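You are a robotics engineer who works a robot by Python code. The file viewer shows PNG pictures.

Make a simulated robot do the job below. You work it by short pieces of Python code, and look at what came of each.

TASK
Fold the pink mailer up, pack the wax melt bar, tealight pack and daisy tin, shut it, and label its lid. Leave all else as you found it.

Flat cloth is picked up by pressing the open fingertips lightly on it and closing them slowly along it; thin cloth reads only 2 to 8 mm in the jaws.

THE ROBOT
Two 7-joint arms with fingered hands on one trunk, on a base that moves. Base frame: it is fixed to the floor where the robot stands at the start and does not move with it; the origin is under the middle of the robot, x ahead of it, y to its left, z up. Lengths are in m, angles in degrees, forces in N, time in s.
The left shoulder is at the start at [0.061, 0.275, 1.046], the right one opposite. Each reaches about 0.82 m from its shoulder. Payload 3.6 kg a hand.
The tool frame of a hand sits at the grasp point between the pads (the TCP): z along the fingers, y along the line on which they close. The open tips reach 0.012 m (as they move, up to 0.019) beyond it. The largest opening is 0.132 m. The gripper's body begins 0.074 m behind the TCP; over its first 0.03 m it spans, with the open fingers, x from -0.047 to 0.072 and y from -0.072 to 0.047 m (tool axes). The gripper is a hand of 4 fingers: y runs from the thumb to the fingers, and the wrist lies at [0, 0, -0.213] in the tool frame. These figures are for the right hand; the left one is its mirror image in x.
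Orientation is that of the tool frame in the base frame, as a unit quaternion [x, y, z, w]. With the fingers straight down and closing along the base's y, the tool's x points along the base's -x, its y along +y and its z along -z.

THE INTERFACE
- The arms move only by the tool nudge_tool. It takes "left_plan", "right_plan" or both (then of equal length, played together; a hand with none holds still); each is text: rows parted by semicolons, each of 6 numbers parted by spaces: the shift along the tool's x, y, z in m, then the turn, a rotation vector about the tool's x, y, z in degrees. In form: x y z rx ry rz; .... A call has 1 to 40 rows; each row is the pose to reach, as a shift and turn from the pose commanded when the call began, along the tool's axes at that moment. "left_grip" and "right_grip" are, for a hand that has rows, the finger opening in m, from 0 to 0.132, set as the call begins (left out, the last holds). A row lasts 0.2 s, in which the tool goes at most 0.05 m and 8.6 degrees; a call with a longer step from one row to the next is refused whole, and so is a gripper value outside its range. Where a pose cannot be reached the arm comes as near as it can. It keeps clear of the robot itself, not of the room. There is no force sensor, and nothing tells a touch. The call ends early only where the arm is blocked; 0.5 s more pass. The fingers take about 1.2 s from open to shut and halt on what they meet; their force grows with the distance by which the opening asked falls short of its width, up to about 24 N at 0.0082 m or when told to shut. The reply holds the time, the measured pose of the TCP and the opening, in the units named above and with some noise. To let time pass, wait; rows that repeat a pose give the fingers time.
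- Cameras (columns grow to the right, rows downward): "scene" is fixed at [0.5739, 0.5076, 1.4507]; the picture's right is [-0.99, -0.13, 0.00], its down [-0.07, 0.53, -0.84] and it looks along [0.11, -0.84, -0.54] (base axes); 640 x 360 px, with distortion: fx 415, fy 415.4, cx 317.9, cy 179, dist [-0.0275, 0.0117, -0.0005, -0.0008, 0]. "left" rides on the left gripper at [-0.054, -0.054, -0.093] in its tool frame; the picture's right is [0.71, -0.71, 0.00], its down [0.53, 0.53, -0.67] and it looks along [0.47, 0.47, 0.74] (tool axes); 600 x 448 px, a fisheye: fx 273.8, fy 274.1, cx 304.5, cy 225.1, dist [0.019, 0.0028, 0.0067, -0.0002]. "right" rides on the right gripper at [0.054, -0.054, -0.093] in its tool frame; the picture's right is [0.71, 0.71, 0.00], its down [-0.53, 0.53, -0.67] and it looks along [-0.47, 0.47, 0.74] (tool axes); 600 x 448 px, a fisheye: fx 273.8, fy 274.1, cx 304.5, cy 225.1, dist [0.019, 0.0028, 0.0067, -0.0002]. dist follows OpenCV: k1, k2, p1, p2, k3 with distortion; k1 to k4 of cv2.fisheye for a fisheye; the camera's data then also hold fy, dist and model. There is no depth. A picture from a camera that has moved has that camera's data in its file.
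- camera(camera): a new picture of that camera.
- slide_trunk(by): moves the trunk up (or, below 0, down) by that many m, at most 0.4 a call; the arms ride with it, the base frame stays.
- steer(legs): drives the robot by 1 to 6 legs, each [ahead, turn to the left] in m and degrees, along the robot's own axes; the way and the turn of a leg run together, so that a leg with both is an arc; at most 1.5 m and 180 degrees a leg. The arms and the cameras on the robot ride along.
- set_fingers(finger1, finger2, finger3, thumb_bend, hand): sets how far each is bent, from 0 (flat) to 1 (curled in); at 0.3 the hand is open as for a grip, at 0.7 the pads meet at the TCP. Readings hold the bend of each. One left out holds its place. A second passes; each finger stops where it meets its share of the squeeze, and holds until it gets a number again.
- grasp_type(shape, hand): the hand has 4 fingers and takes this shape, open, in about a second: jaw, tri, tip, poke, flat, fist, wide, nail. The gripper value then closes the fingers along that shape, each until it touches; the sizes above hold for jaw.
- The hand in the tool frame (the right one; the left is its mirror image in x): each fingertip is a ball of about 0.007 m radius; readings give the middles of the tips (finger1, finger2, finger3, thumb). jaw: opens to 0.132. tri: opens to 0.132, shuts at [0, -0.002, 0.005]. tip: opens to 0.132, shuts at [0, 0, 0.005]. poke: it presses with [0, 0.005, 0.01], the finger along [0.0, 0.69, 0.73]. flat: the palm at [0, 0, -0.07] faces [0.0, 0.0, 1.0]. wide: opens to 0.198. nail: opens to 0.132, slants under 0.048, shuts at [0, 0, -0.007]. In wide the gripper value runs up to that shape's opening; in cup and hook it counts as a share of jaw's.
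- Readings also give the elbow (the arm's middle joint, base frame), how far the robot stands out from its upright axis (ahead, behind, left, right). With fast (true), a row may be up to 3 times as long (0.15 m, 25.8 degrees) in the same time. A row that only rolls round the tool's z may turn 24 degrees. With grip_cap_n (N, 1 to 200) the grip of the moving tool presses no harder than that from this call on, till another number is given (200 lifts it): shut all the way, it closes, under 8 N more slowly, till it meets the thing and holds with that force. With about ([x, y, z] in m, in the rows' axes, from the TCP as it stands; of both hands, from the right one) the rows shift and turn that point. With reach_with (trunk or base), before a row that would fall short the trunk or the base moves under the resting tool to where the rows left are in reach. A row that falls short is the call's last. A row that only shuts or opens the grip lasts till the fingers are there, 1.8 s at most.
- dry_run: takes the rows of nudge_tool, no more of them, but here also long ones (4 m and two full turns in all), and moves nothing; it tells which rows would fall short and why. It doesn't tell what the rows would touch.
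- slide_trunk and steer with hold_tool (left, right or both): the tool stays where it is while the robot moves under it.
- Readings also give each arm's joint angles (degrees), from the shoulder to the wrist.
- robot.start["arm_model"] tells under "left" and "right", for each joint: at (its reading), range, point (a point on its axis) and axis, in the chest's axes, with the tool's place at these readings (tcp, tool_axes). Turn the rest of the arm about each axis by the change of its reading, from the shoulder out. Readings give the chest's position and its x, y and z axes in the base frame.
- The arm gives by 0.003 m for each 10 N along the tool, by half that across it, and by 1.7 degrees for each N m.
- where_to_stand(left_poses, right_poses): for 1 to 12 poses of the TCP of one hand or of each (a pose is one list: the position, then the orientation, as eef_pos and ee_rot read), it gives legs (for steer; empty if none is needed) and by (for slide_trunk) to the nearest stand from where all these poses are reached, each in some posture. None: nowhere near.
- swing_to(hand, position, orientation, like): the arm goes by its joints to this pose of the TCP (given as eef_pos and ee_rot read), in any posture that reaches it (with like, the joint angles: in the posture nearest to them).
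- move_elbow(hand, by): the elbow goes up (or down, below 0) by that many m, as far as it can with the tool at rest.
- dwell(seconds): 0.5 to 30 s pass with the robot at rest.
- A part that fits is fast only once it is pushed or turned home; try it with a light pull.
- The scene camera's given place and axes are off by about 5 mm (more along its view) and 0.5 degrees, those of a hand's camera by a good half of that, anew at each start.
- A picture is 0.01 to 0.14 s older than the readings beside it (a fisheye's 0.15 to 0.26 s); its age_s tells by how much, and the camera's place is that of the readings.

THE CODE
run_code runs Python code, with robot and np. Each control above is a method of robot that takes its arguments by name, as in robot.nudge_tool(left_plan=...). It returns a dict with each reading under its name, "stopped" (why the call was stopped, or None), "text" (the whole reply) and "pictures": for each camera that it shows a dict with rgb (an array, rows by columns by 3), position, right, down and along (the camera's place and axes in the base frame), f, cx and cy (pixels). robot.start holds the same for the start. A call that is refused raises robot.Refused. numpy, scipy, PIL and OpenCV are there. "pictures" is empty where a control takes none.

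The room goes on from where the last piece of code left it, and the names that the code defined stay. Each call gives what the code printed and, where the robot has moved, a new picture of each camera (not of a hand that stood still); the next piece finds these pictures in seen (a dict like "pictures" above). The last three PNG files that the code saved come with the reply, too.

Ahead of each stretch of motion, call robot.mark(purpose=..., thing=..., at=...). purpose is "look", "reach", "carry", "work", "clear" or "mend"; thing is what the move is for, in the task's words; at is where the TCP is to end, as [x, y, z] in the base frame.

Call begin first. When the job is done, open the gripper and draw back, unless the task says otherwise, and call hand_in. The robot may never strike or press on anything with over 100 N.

Request:
begin()

```text
The code runs in /workdir/runs/start0.
clock: 0.0
left_eef_pos: [0.3532, -0.0363, 1.0088]
left_ee_rot: [0.0, 1.0, 0.0, 0.0]
left_gripper_width: 0.1317
left_shape: jaw
left_bend: [0.3, 0.3, 0.3, 0.3]
left_fingertips: [[-0.0729, -0.0001, 0.0052], [-0.0001, 0.0732, 0.005], [0.0733, 0.0, 0.0046], [-0.0007, -0.0735, 0.0057]]
left_joint angles: [110.0, 21.8, -56.3, 91.5, -74.0, 106.2, 7.4]
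left_elbow: [0.3615, 0.2414, 1.1357]
right_eef_pos: [0.3024, -0.3766, 1.0144]
right_ee_rot: [0.0, 1.0, 0.0, 0.001]
right_gripper_width: 0.132
right_shape: jaw
right_bend: [0.3, 0.3, 0.3, 0.3]
right_fingertips: [[0.0718, -0.0001, 0.005], [-0.0004, 0.0724, 0.0055], [-0.0717, 0.001, 0.0049], [-0.0007, -0.0731, 0.0045]]
right_joint angles: [59.6, 98.7, -15.6, 125.0, -57.3, 111.0, 143.8]
right_elbow: [0.1264, -0.5746, 1.1118]
trunk travel left (down, up): [-0.3, 0.376]
robot x, y, heading: [-0.0021, -0.0031, -0.1]
stands out: [0.433, 0.25, 0.342, 0.643]
chest position: [0.0199, 0.0005, 1.023]
chest axes: [[0.9954, 0.0, -0.0962], [0.0, 1.0, 0.0001], [0.0962, -0.0001, 0.9954]]
at 0 s; pictures: scene, right, left
```

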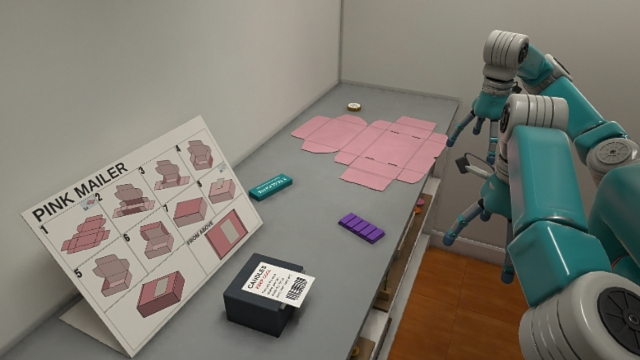

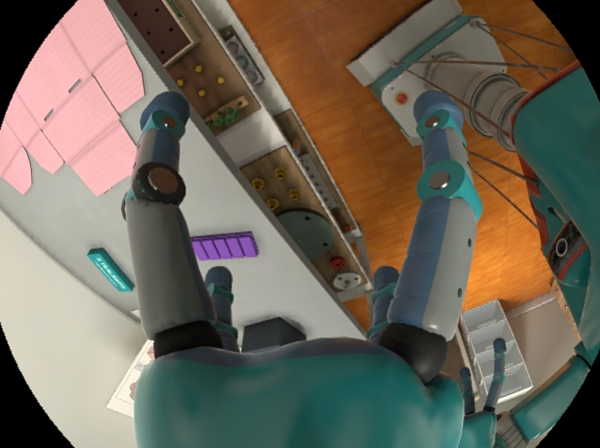

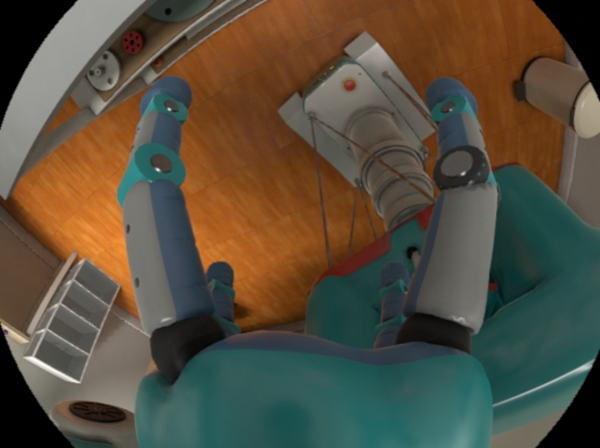

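```python
from PIL import Image
import cv2, os
print(os.getcwd(), os.listdir('.'))
s=robot.start
print(s.keys())
for k,v in s.items():
    if k not in('pictures',): print(k, v)
for c,p in s['pictures'].items():
    print(c,{k:(v if k!='rgb' else v.shape) for k,v in p.items()})
im=Image.fromarray(s['pictures']['scene']['rgb'])
im.crop((10,100,280,360)).resize((1350,1300),Image.LANCZOS).save('poster.png')
im.crop((230,80,470,260)).resize((1440,1080),Image.LANCZOS).save('mail.png')
```

```text
/workdir/runs/start0 ['now.json', '.link', '.new', '.mark', '.shown', 'printed.txt', 'pics']
dict_keys(['stopped', 'text', 'clock', 'left_eef_pos', 'left_ee_rot', 'left_gripper_width', 'left_shape', 'left_bend', 'left_fingertips', 'left_joint angles', 'left_elbow', 'right_eef_pos', 'right_ee_rot', 'right_gripper_width', 'right_shape', 'right_bend', 'right_fingertips', 'right_joint angles', 'right_elbow', 'trunk travel left (down, up)', 'robot x, y, heading', 'stands out', 'chest position', 'chest axes', 'pictures', 'arm_model'])
stopped None
text clock: 0.0
left_eef_pos: [0.3532, -0.0363, 1.0088]
left_ee_rot: [0.0, 1.0, 0.0, 0.0]
left_gripper_width: 0.1317
left_shape: jaw
left_bend: [0.3, 0.3, 0.3, 0.3]
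left_fingertips: [[-0.0729, -0.0001, 0.0052], [-0.0001, 0.0732, 0.005], [0.0733, 0.0, 0.0046], [-0.0007, -0.0735, 0.0057]]
left_joint angles: [110.0, 21.8, -56.3, 91.5, -74.0, 106.2, 7.4]
left_elbow: [0.3615, 0.2414, 1.1357]
right_eef_pos: [0.3024, -0.3766, 1.0144]
right_ee_rot: [0.0, 1.0, 0.0, 0.001]
right_gripper_width: 0.132
right_shape: jaw
right_bend: [0.3, 0.3, 0.3, 0.3]
right_fingertips: [[0.0718, -0.0001, 0.005], [-0.0004, 0.0724, 0.0055], [-0.0717, 0.001, 0.0049], [-0.0007, -0.0731, 0.0045]]
right_joint angles: [59.6, 98.7, -15.6, 125.0, -57.3, 111.0, 143.8]
right_elbow: [0.1264, -0.5746, 1.1118]
trunk travel left (down, up): [-0.3, 0.376]
robot x, y, heading: [-0.0021, -0.0031, -0.1]
stands out: [0.433, 0.25, 0.342, 0.643]
chest position: [0.0199, 0.0005, 1.023]
chest axes: [[0.9954, 0.0, -0.0962], [0.0, 1.0, 0.0001], [0.0962, -0.0001, 0.9954]]
clock 0.0
left_eef_pos [0.3532, -0.0363, 1.0088]
left_ee_rot [0.0, 1.0, 0.0, 0.0]
left_gripper_width 0.1317
left_shape jaw
left_bend [0.3, 0.3, 0.3, 0.3]
left_fingertips [[-0.0729, -0.0001, 0.0052], [-0.0001, 0.0732, 0.005], [0.0733, 0.0, 0.0046], [-0.0007, -0.0735, 0.0057]]
left_joint angles [110.0, 21.8, -56.3, 91.5, -74.0, 106.2, 7.4]
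left_elbow [0.3615, 0.2414, 1.1357]
right_eef_pos [0.3024, -0.3766, 1.0144]
right_ee_rot [0.0, 1.0, 0.0, 0.001]
right_gripper_width 0.132
right_shape jaw
right_bend [0.3, 0.3, 0.3, 0.3]
right_fingertips [[0.0718, -0.0001, 0.005], [-0.0004, 0.0724, 0.0055], [-0.0717, 0.001, 0.0049], [-0.0007, -0.0731, 0.0045]]
right_joint angles [59.6, 98.7, -15.6, 125.0, -57.3, 111.0, 143.8]
right_elbow [0.1264, -0.5746, 1.1118]
trunk travel left (down, up) [-0.3, 0.376]
robot x, y, heading [-0.0021, -0.0031, -0.1]
stands out [0.433, 0.25, 0.342, 0.643]
chest position [0.0199, 0.0005, 1.023]
chest axes [[0.9954, 0.0, -0.0962], [0.0, 1.0, 0.0001], [0.0962, -0.0001, 0.9954]]
arm_model {'left': {'at': [109.96, 21.82, -56.33, 91.49, -73.97, 106.16, 7.45], 'range': [[-66.0, 170.0], [-23.0, 147.0], [-147.0, 147.0], [2.0, 144.0], [-164.0, 164.0], [-115.0, 115.0], [-172.0, 172.0]], 'point': [[0.019, 0.2146, 0.0014], [0.0379, 0.2747, 0.0272], [0.1256, 0.2725, 0.0599], [0.3264, 0.2396, 0.1443], [0.3398, 0.1504, 0.1792], [0.3103, -0.0361, 0.2311], [0.3156, -0.0361, 0.1764]], 'axis': [[0.0002, -0.9554, -0.2955], [-0.3421, -0.2777, 0.8977], [-0.9366, 0.0234, -0.3497], [0.3269, -0.3013, -0.8958], [0.1506, 0.9523, -0.2653], [0.987, -0.1295, 0.0955], [-0.0963, 0.0003, 0.9954]], 'slides': [False, False, False, False, False, False, False], 'tcp': [0.3308, -0.0361, 0.0192], 'tool_axes': [[-0.9954, -0.0002, -0.0963], [-0.0002, 1.0, -0.0003], [0.0963, -0.0003, -0.9954]]}, 'right': {'at': [59.58, 98.73, -15.57, 124.96, -57.33, 110.97, 143.82], 'range': [[-66.0, 170.0], [-23.0, 147.0], [-147.0, 147.0], [2.0, 144.0], [-164.0, 164.0], [-115.0, 115.0], [-172.0, 172.0]], 'point': [[0.019, -0.2145, 0.0014], [0.0363, -0.2796, 0.0109], [0.0482, -0.3701, 0.0317], [0.0968, -0.5742, 0.0991], [0.1592, -0.5238, 0.153], [0.2599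, -0.3762, 0.2331], [0.2652, -0.3762, 0.1784]], 'axis': [[-0.0002, -0.9553, 0.2956], [-0.5057, -0.2549, -0.8242], [0.1267, -0.9669, 0.2213], [-0.6863, 0.0756, 0.7234], [0.5144, 0.7537, 0.4092], [-0.8033, 0.5904, -0.0777], [0.0962, 0.0, -0.9954]], 'slides': [False, False, False, False, False, False, False], 'tcp': [0.2804, -0.3762, 0.0212], 'tool_axes': [[-0.9954, 0.0001, -0.0962], [0.0001, 1.0, 0.0], [0.0962, 0.0, -0.9954]]}}
scene {'position': array([0.5739, 0.5076, 1.4507]), 'right': array([-0.9915, -0.1303,  0.    ]), 'down': array([-0.0699,  0.5318, -0.844 ]), 'along': array([ 0.11  , -0.8368, -0.5364]), 'f': 415.0, 'cx': 317.9, 'cy': 179.0, 'fy': 415.4, 'dist': array([-0.0275,  0.0117, -0.0005, -0.0008,  0.    ]), 'model': 'radial', 'age_s': 0.082, 'rgb': (360, 640, 3)}
right {'position': array([ 0.2493, -0.429 ,  1.1087]), 'right': array([-0.7072,  0.707 ,  0.0012]), 'down': array([0.5266, 0.5256, 0.6681]), 'along': array([ 0.4717,  0.4731, -0.7441]), 'f': 273.8, 'cx': 304.5, 'cy': 225.1, 'fy': 274.1, 'dist': array([ 0.019 ,  0.0028,  0.0067, -0.0002]), 'model': 'fisheye', 'age_s': 0.222, 'rgb': (448, 600, 3)}
left {'position': array([ 0.4067, -0.0905,  1.1005]), 'right': array([-7.072e-01, -7.070e-01, -2.000e-04]), 'down': array([-0.5257,  0.5255,  0.6689]), 'along': array([-0.4728,  0.4732, -0.7434]), 'f': 273.8, 'cx': 304.5, 'cy': 225.1, 'fy': 274.1, 'dist': array([ 0.019 ,  0.0028,  0.0067, -0.0002]), 'model': 'fisheye', 'age_s': 0.228, 'rgb': (448, 600, 3)}
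at 0 s; pictures: poster.png, mail.png
```

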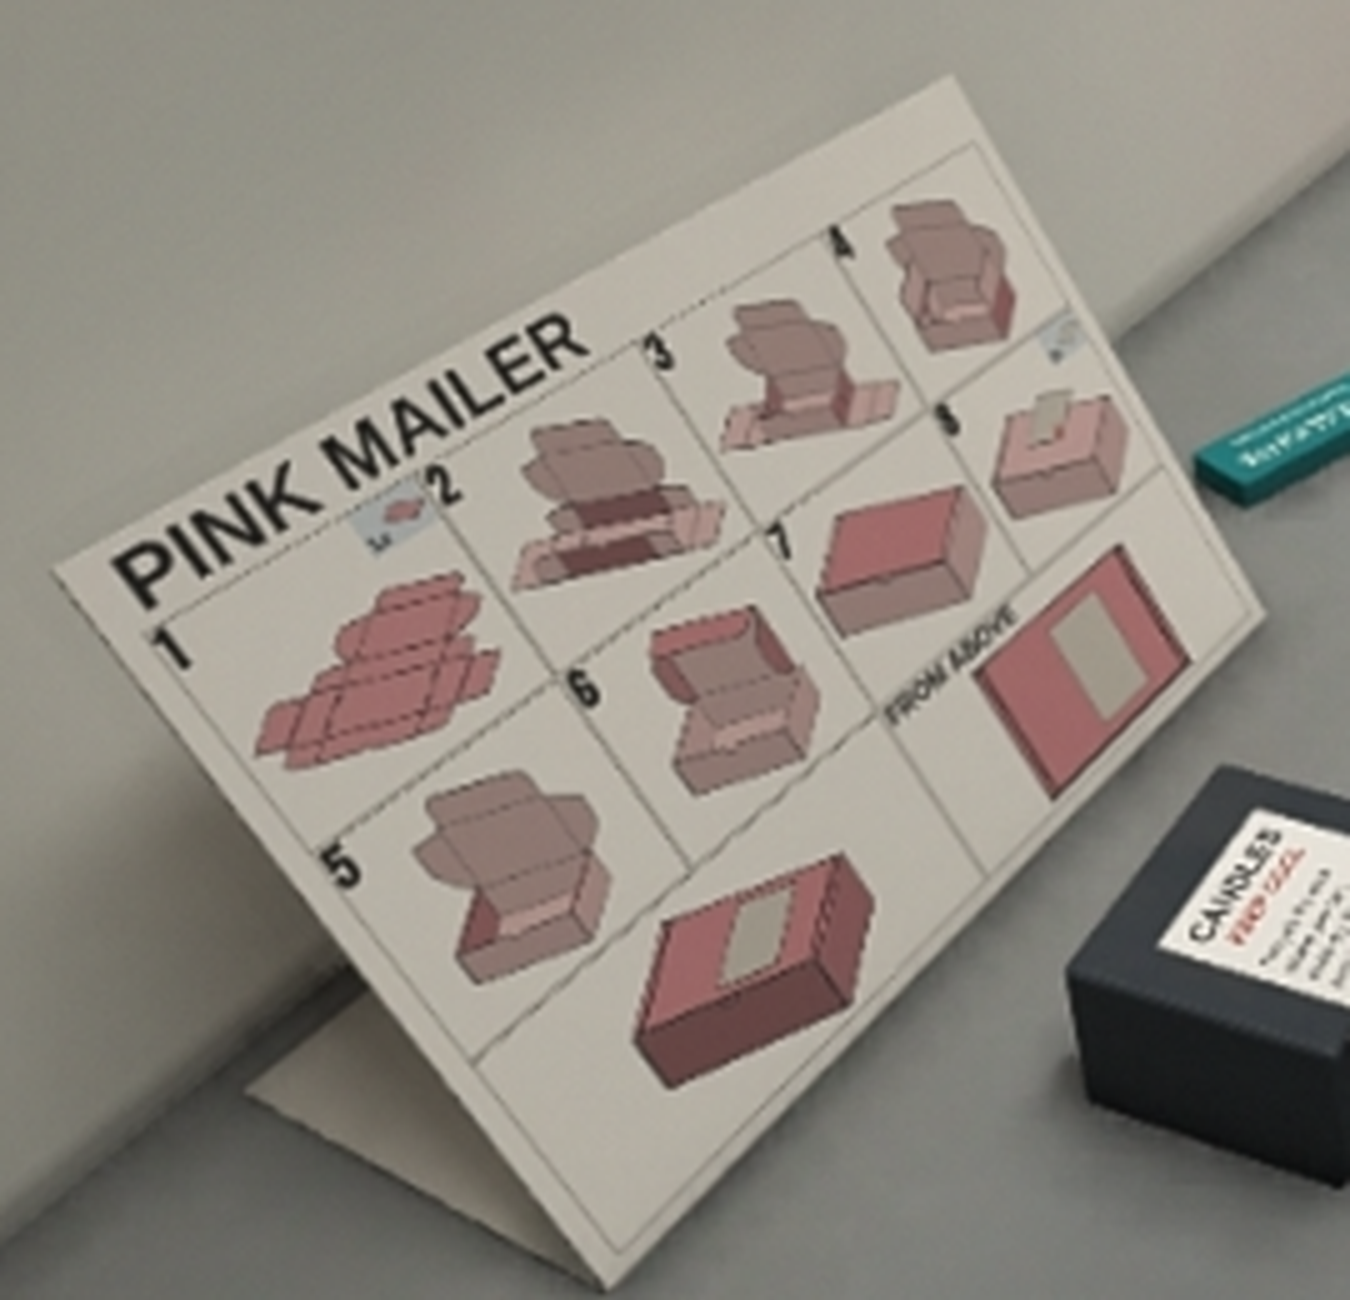

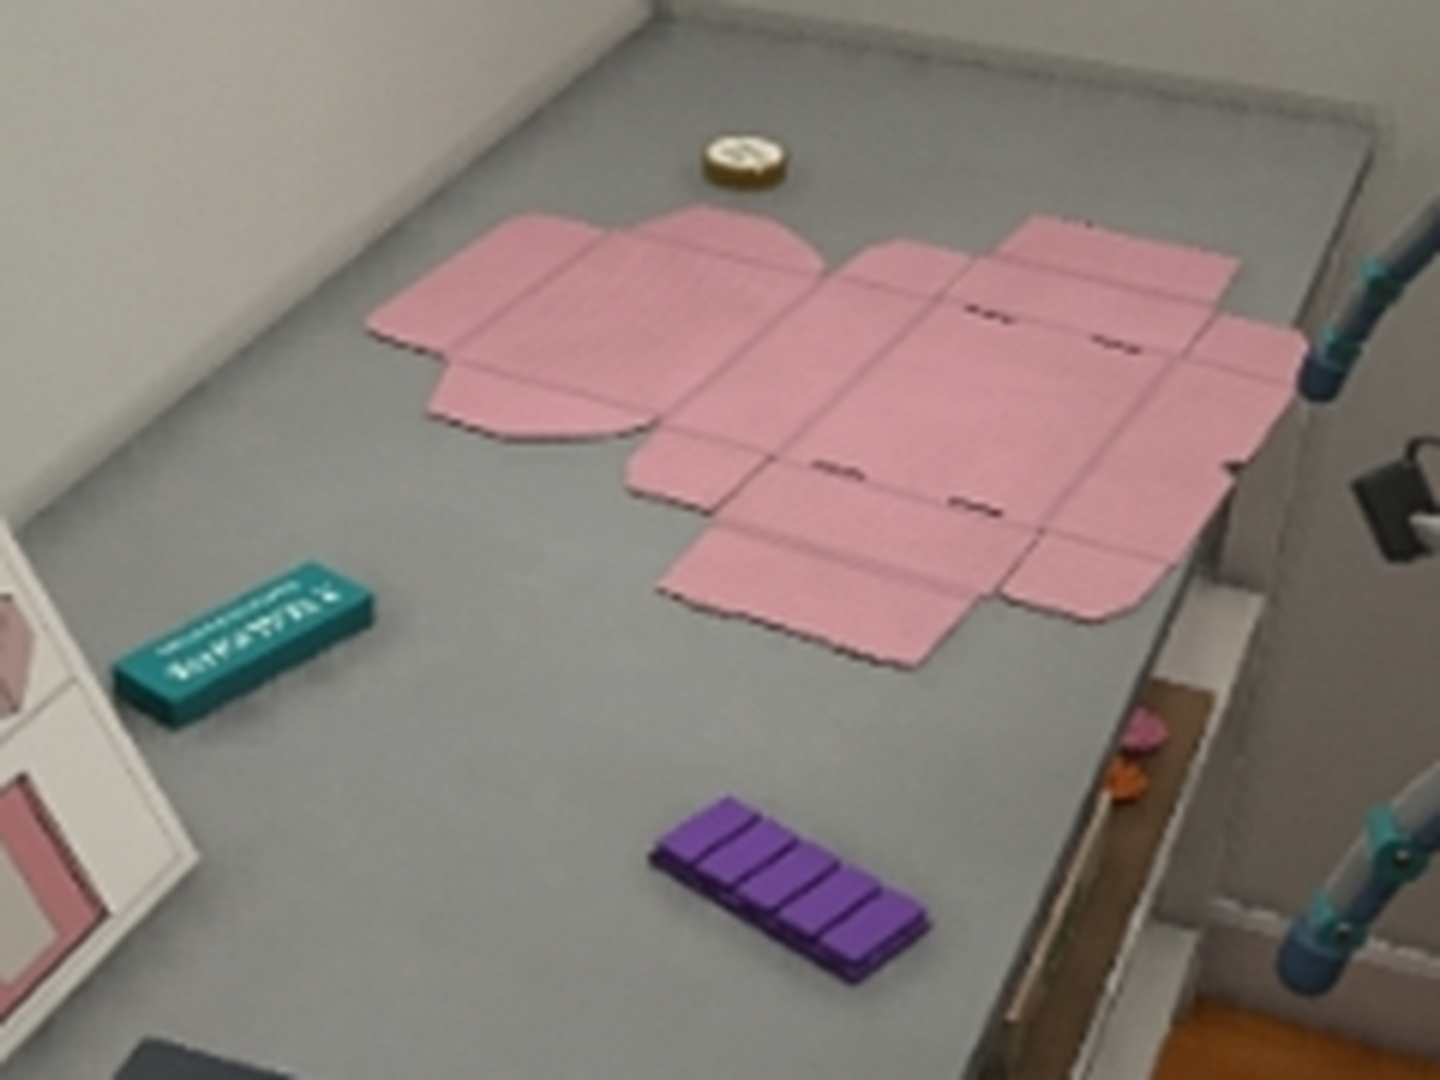

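```python
from scipy.spatial.transform import Rotation as Rot
from scipy.optimize import least_squares
import time, json
def camR(p): return np.stack([p['right'],p['down'],p['along']],1)
def Kmat(p): return np.array([[p['f'],0,p['cx']],[0,p.get('fy',p['f']),p['cy']],[0,0,1.]])
def ray(p,uv):
    uv=np.array(uv,float).reshape(-1,1,2)
    if p['model']=='fisheye':
        x=(uv[:,0,0]-p['cx'])/p['f']; y=(uv[:,0,1]-p['cy'])/p['fy']
        rd=np.hypot(x,y); th=rd.copy(); k=p['dist']
        for _ in range(20):
            f=th*(1+k[0]*th**2+k[1]*th**4+k[2]*th**6+k[3]*th**8)-rd
            df=1+3*k[0]*th**2+5*k[1]*th**4+7*k[2]*th**6+9*k[3]*th**8
            th-=f/df
        s=np.sin(th)/np.maximum(rd,1e-9)
        d=np.stack([x*s,y*s,np.cos(th)],1)
    else:
        n=cv2.undistortPoints(uv,Kmat(p),np.array(p['dist'])).reshape(-1,2)
        d=np.c_[n,np.ones(len(n))]; d/=np.linalg.norm(d,axis=1)[:,None]
    return d@camR(p).T
def proj(p,P):
    P=np.array(P,float).reshape(-1,3)
    q=(P-p['position'])@camR(p)
    k=p['dist']
    if p['model']=='fisheye':
        r=np.hypot(q[:,0],q[:,1]); th=np.arctan2(r,q[:,2])
        rd=th*(1+k[0]*th**2+k[1]*th**4+k[2]*th**6+k[3]*th**8)
        s=rd/np.maximum(r,1e-9)
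        return np.stack([p['cx']+p['f']*q[:,0]*s,p['cy']+p['fy']*q[:,1]*s],1)
    x=q[:,0]/q[:,2]; y=q[:,1]/q[:,2]; r2=x*x+y*y
    g=1+k[0]*r2+k[1]*r2**2+k[4]*r2**3
    xd=x*g+2*k[2]*x*y+k[3]*(r2+2*x*x); yd=y*g+k[2]*(r2+2*y*y)+2*k[3]*x*y
    return np.stack([p['cx']+p['f']*xd,p['cy']+p['fy']*yd],1)
def onz(p,uv,z):
    d=ray(p,uv); t=(z-p['position'][2])/d[:,2]
    return p['position']+d*t[:,None]
def tri(obs):
    A=np.zeros((3,3)); b=np.zeros(3); L=[]
    for p,uv in obs:
        d=ray(p,uv)[0]; M=np.eye(3)-np.outer(d,d); A+=M; b+=M@p['position']; L.append((M,p['position']))
    X=np.linalg.solve(A,b)
    return X,[float(np.linalg.norm(M@(X-o))) for M,o in L]
def shot(c,n=1):
    ps=[robot.camera(camera=c)['pictures'][c] for _ in range(n)]
    p=dict(ps[-1]); p['rgb']=np.mean([q['rgb'].astype(float) for q in ps],0).round().astype(np.uint8)
    for k in('position','right','down','along'): p[k]=np.mean([q[k] for q in ps],0)
    return p
def zoom(p,box,k,name,grid=True,pts=None):
    x0,y0,x1,y1=box
    a=cv2.resize(p['rgb'][y0:y1,x0:x1],None,fx=k,fy=k,interpolation=cv2.INTER_CUBIC)
    a=np.ascontiguousarray(a)
    if grid:
        st=10 if (x1-x0)<=160 else 20
        for x in range((x0//st+1)*st,x1,st):
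            X=int((x-x0+.5)*k); cv2.line(a,(X,0),(X,8),(255,255,0),1); cv2.putText(a,str(x),(X-12,20),0,.4,(255,255,0),1)
        for y in range((y0//st+1)*st,y1,st):
            Y=int((y-y0+.5)*k); cv2.line(a,(0,Y),(8,Y),(255,255,0),1); cv2.putText(a,str(y),(10,Y+4),0,.4,(255,255,0),1)
    if pts is not None:
        for u,v in pts: cv2.circle(a,(int((u-x0+.5)*k),int((v-y0+.5)*k)),3,(0,255,0),1)
    Image.fromarray(a).save(name)
def ortho(p,xr,yr,z,res,name=None,grid=0.05):
    # picture: up = +x, left = +y
    xs=np.arange(xr[1],xr[0],-res); ys=np.arange(yr[1],yr[0],-res)
    Y,X=np.meshgrid(ys,xs)
    uv=proj(p,np.stack([X.ravel(),Y.ravel(),np.full(X.size,z)],1)).astype(np.float32)
    a=cv2.remap(p['rgb'],uv[:,0].reshape(X.shape),uv[:,1].reshape(X.shape),cv2.INTER_CUBIC)
    if grid:
        for x in np.arange(np.ceil(xr[0]/grid)*grid,xr[1],grid):
            r=int(round((xr[1]-x)/res)); cv2.line(a,(0,r),(12,r),(255,255,0),1); cv2.putText(a,'%.2f'%x,(14,r+4),0,.4,(255,255,0),1)
            for y in np.arange(np.ceil(yr[0]/grid)*grid,yr[1],grid):
                c=int(round((yr[1]-y)/res)); cv2.drawMarker(a,(c,r),(0,90,255),0,5,1)
        for y in np.arange(np.ceil(yr[0]/grid)*grid,yr[1],grid):
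            c=int(round((yr[1]-y)/res)); cv2.line(a,(c,0),(c,12),(255,255,0),1); cv2.putText(a,'%.2f'%y,(c-18,24),0,.4,(255,255,0),1)
    if name: Image.fromarray(a).save(name)
    return a
t=time.time()
S0=shot('scene',8); R0=shot('right',8); L0=shot('left',2)
print(time.time()-t, robot.camera(camera='scene')['clock'])
zoom(S0,(280,95,460,200),8,'a.png')
zoom(R0,(0,0,200,220),6,'b.png')
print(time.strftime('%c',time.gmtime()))
```

```text
Traceback (most recent call last):
  File "code2", line 79, in <module>
    print(time.time()-t, robot.camera(camera='scene')['clock'])
                         ~~~~~~~~~~~~~~~~~~~~~~~~~~~~^^^^^^^^^
KeyError: 'clock'
at 0 s; pictures: none, as the robot has not moved
```

```python
zoom(S0,(280,95,460,200),8,'a.png')
zoom(R0,(0,0,200,220),6,'b.png')
zoom(S0,(10,110,270,360),5,'c.png',grid=False)
```

```text
at 0 s; pictures: a.png, b.png, c.png
```

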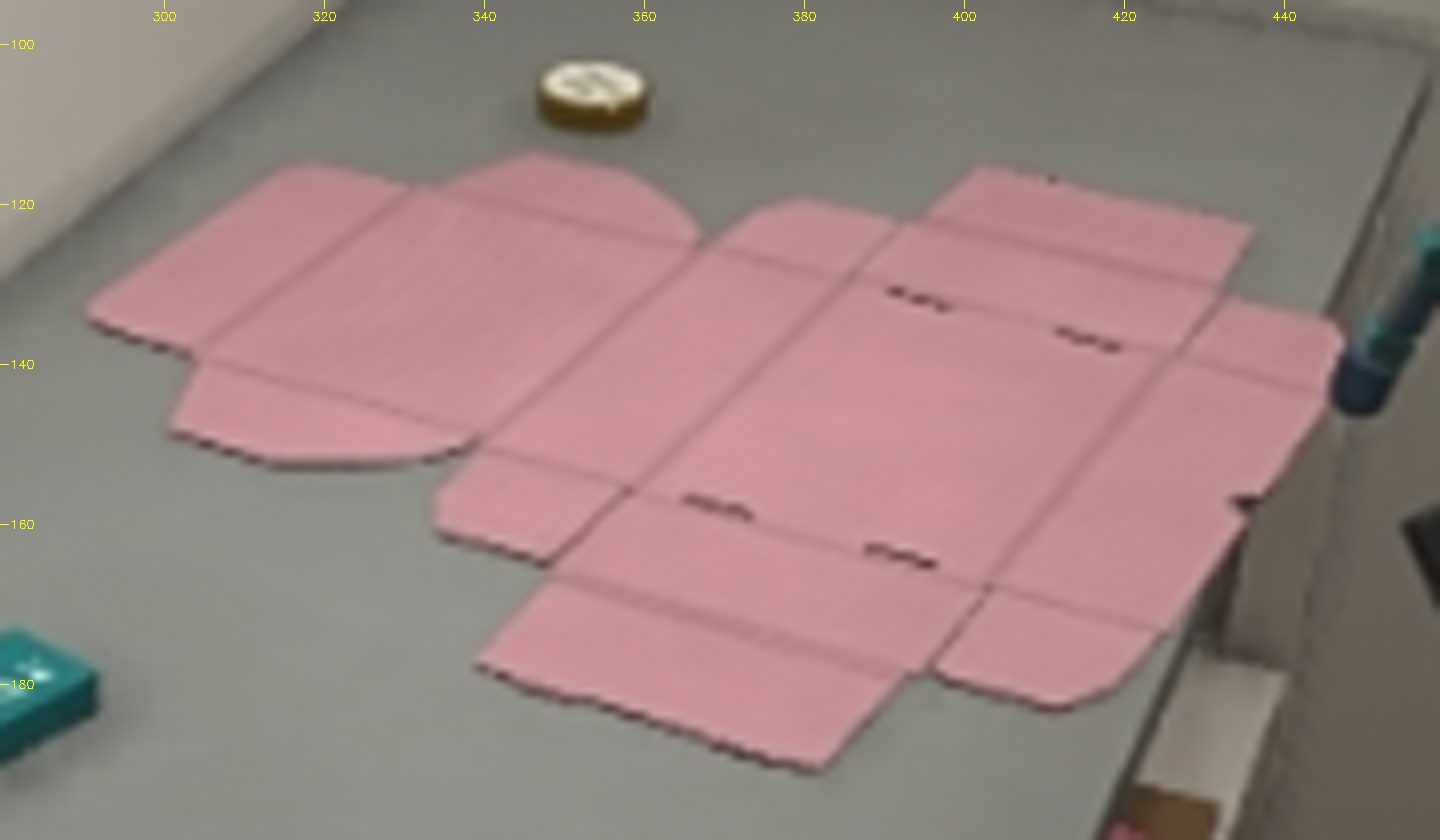

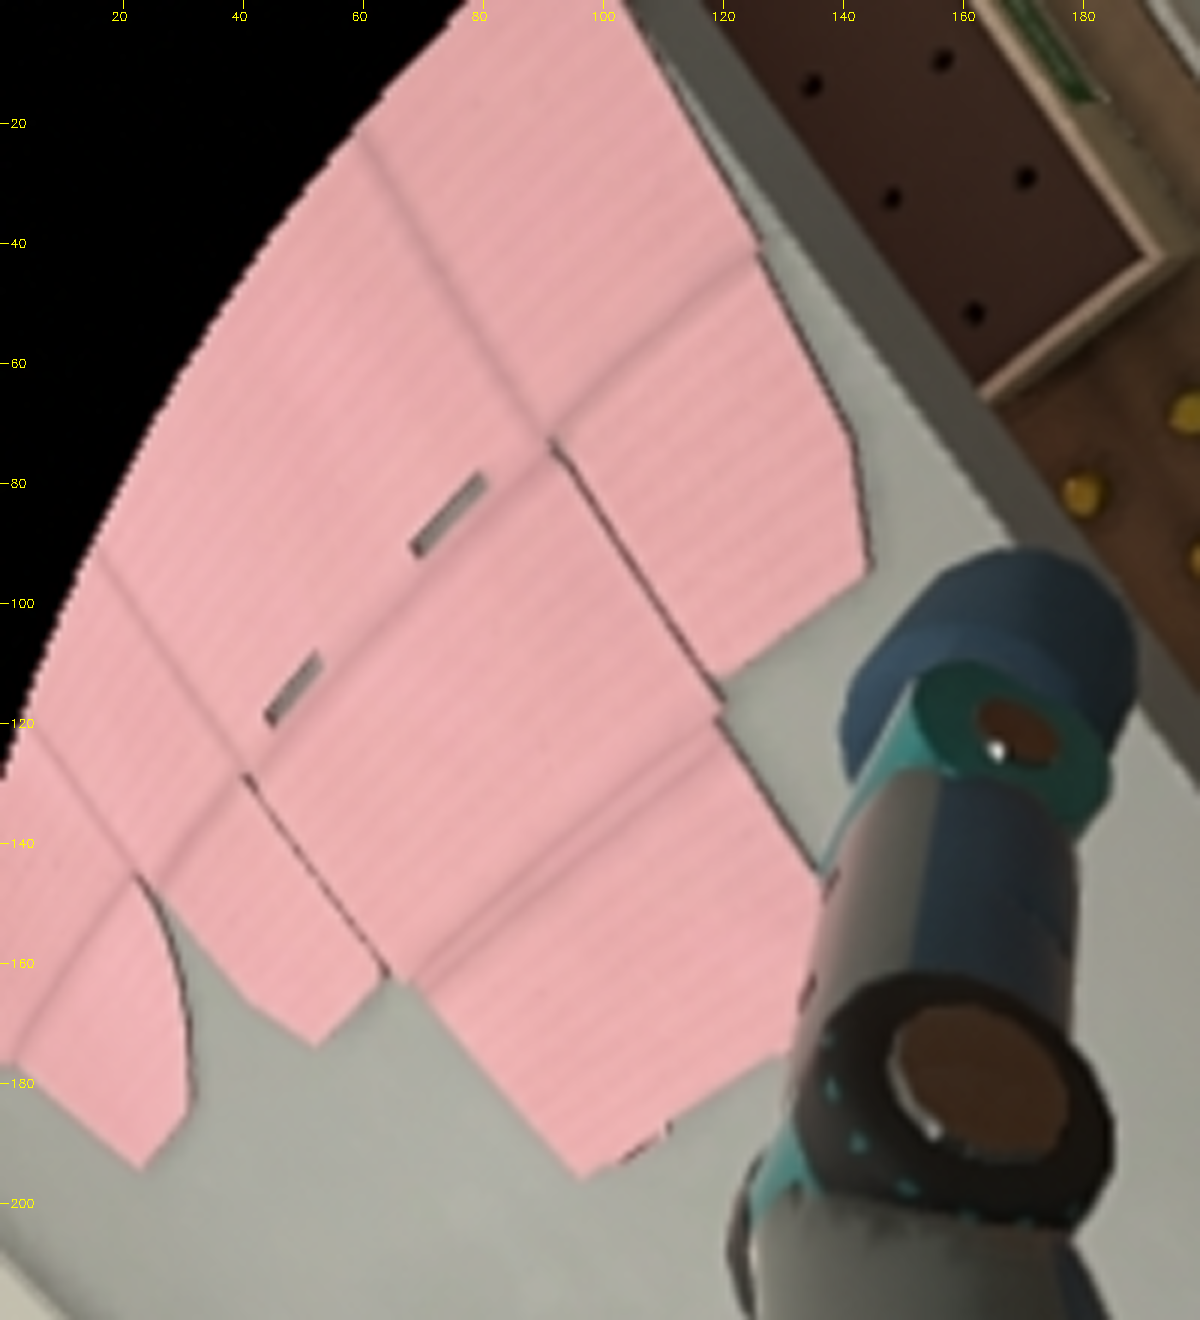

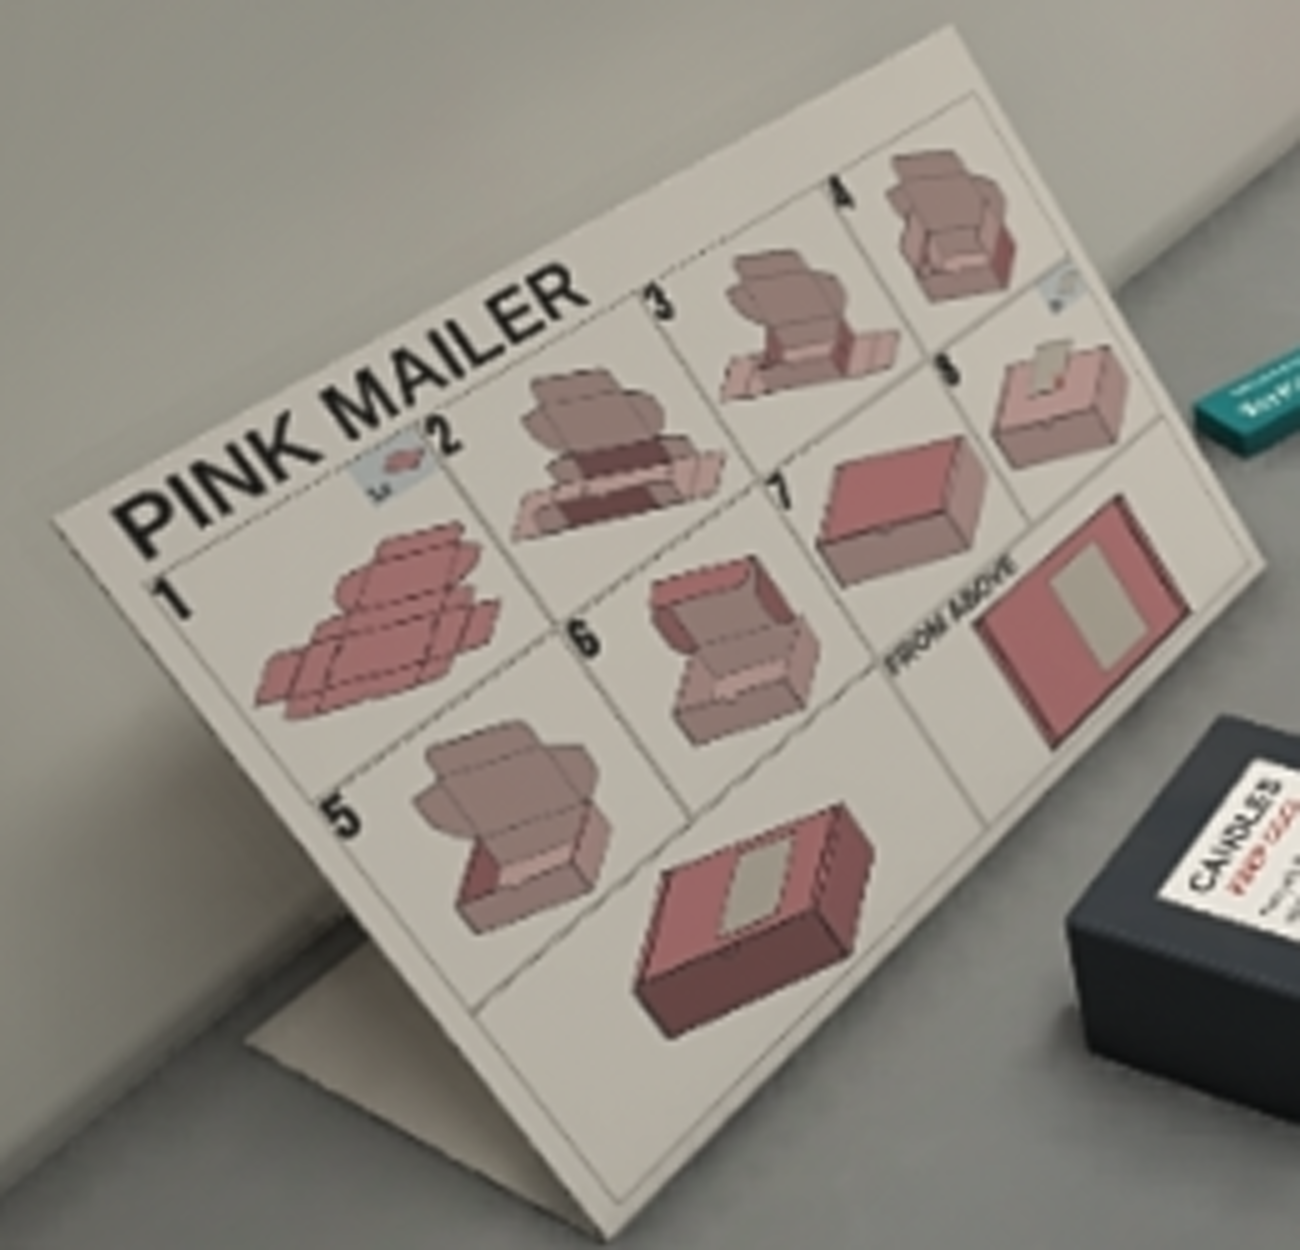

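```python
def zz(X,Y,box,k): return (box[0]+X/k-.5, box[1]+Y/k-.5)
A=[(990,586),(630,489),(473,665),(717,506),(900,556),(168,431),(433,530)]
B=[(551,437),(244,773),(580,1178),(448,514),(293,689),(142,1170),(316,1047)]
B[3],B[4]=B[4],B[3]
for a,b in zip(A,B):
    X,e=tri([(S0,zz(*a,(280,95),8)),(R0,zz(*b,(0,0),6))]); print(X.round(4),np.round(e,4))
```

```text
[ 0.4556 -0.6072  0.7971] [0.0017 0.0017]
[ 0.597  -0.6682  0.7962] [0.0008 0.0008]
[ 0.648  -0.5263  0.7974] [0.0004 0.0004]
[ 0.5616 -0.6579  0.7963] [0.0012 0.0012]
[ 0.4893 -0.6272  0.7961] [0.0018 0.0018]
[ 0.7897 -0.6915  0.7971] [0.0005 0.0005]
[ 0.6725 -0.6243  0.7967] [0.0006 0.0006]
at 0 s; pictures: none, as the robot has not moved
```

```python
ortho(S0,(0.3,1.05),(-1.2,0.3),0.797,0.001,'a.png')
ortho(S0,(0.3,1.0),(-1.1,-0.4),0.797,0.0006,'b.png')
ortho(R0,(0.3,1.0),(-0.9,-0.1),0.797,0.0006,'c.png')
```

```text
at 0 s; pictures: a.png, b.png, c.png
```

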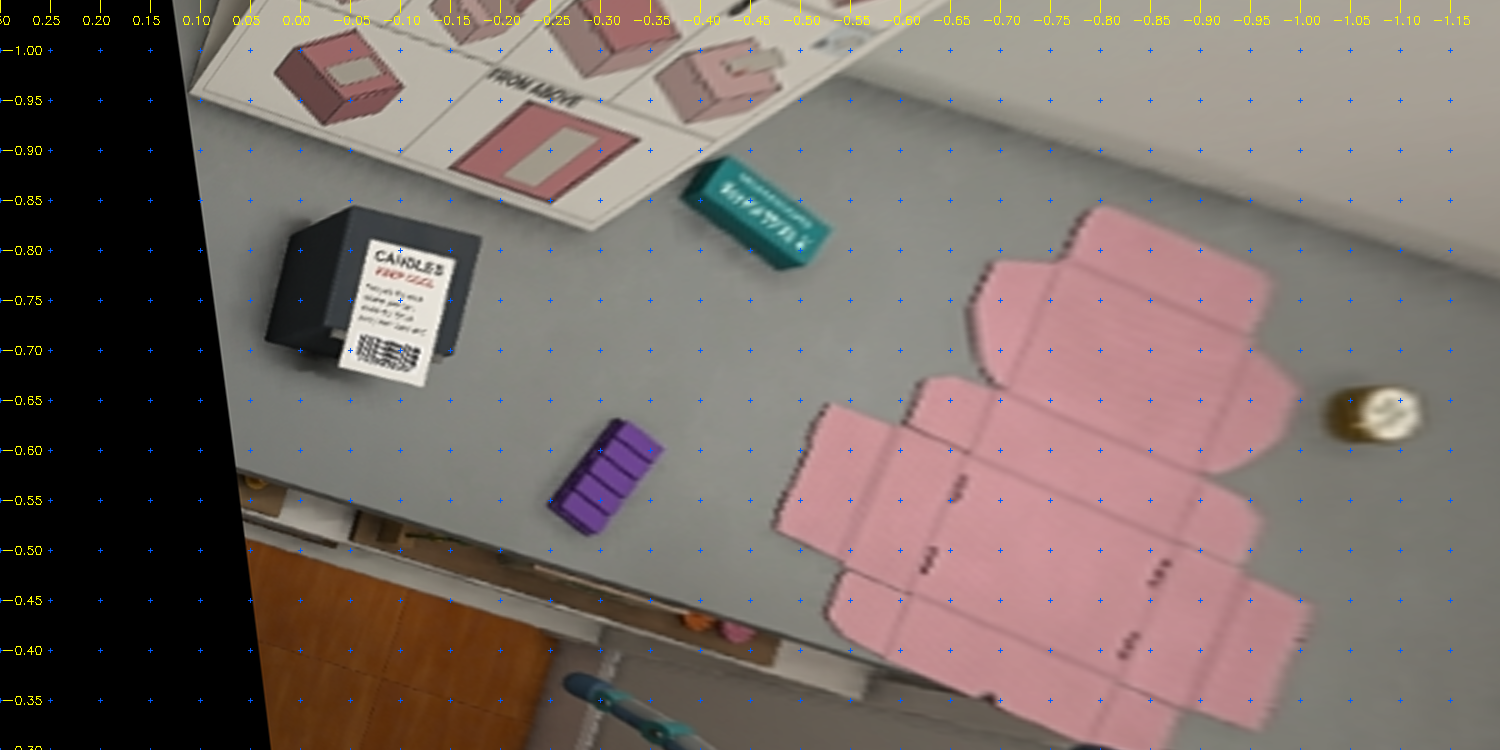

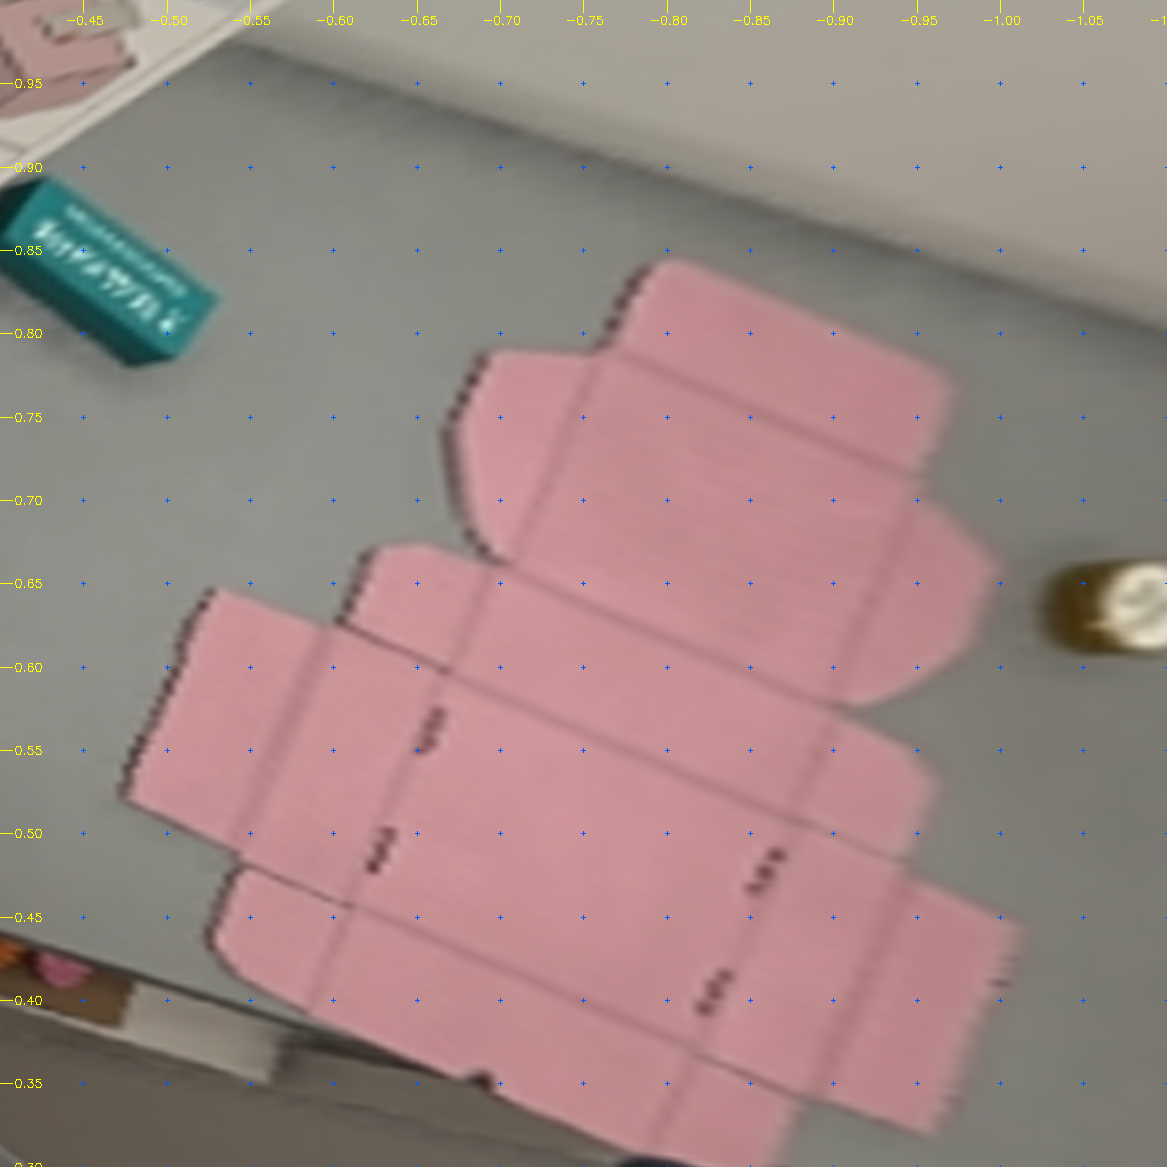

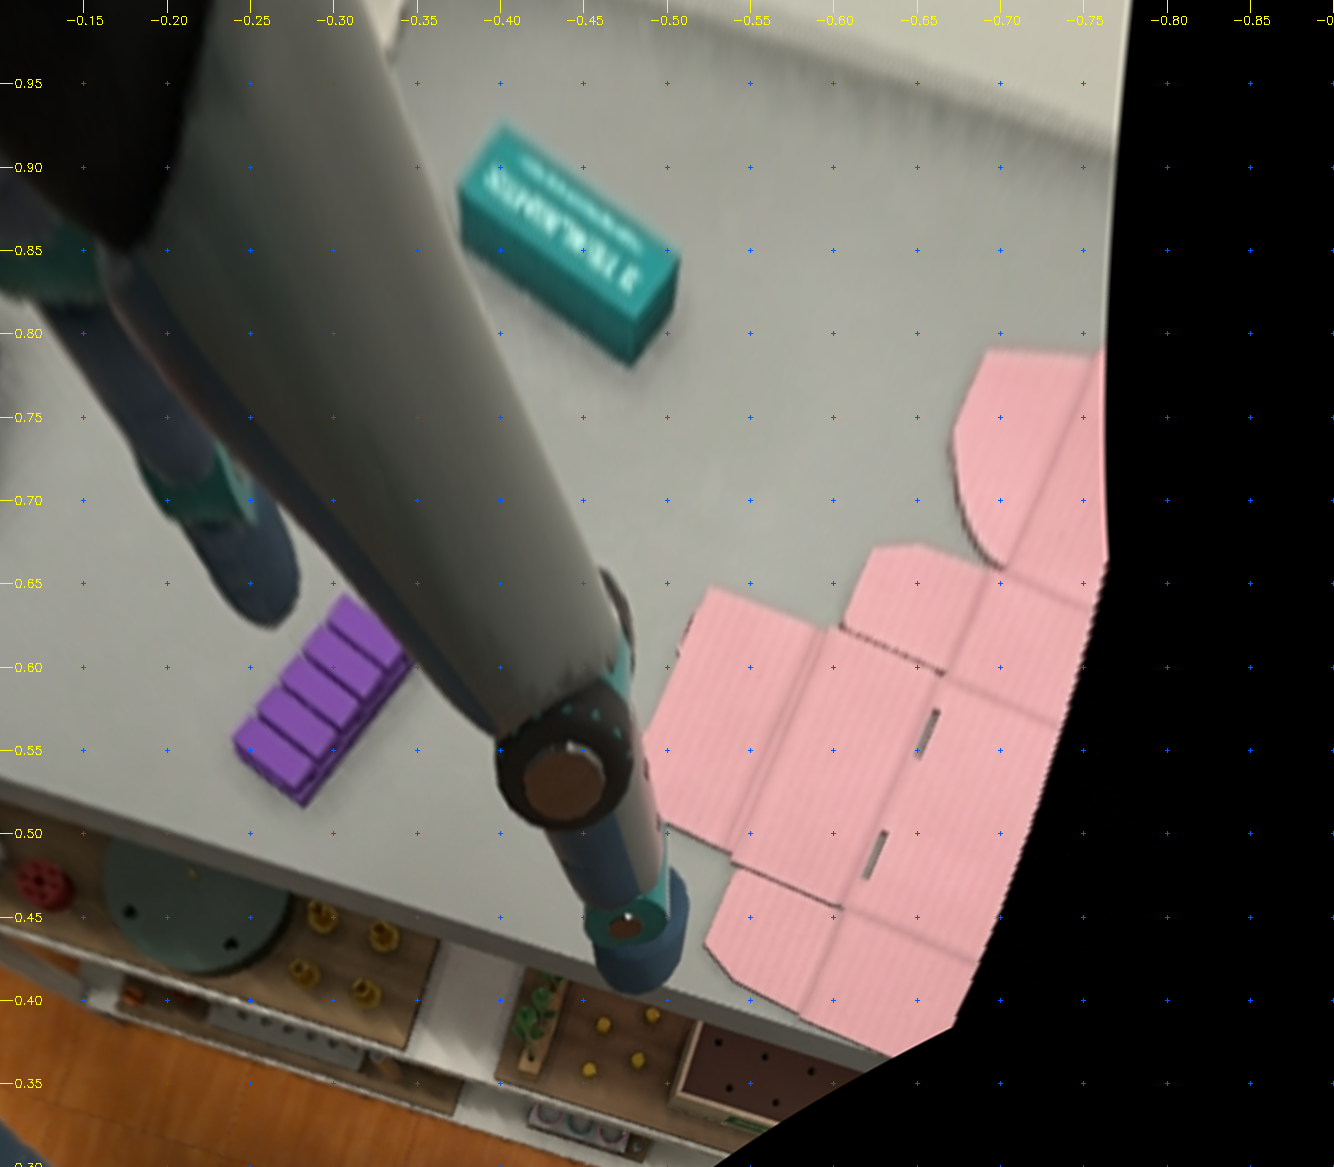

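```python
ortho(L0,(-1.2,1.0),(-1.6,1.0),0.0,0.002,'a.png',grid=0.2)
ortho(R0,(-1.2,1.0),(-1.6,1.0),0.0,0.002,'b.png',grid=0.2)
zoom(S0,(300,0,640,360),3,'c.png')
for uv in [(341,81),(459,98),(416,199),(352,340),(343,81)]:
    print(uv,onz(S0,[uv],0.795).round(3))
print(onz(S0,[(440,250),(500,262)],0.0))
```

```text
(341, 81) [[ 0.712 -1.379  0.795]]
(459, 98) [[ 0.194 -1.233  0.795]]
(416, 199) [[ 0.428 -0.449  0.795]]
(352, 340) [[0.575 0.022 0.795]]
(343, 81) [[ 0.703 -1.38   0.795]]
[[ 0.15888998 -1.16198484  0.        ]
 [-0.12913517 -1.10960338  0.        ]]
at 0 s; pictures: a.png, b.png, c.png
```

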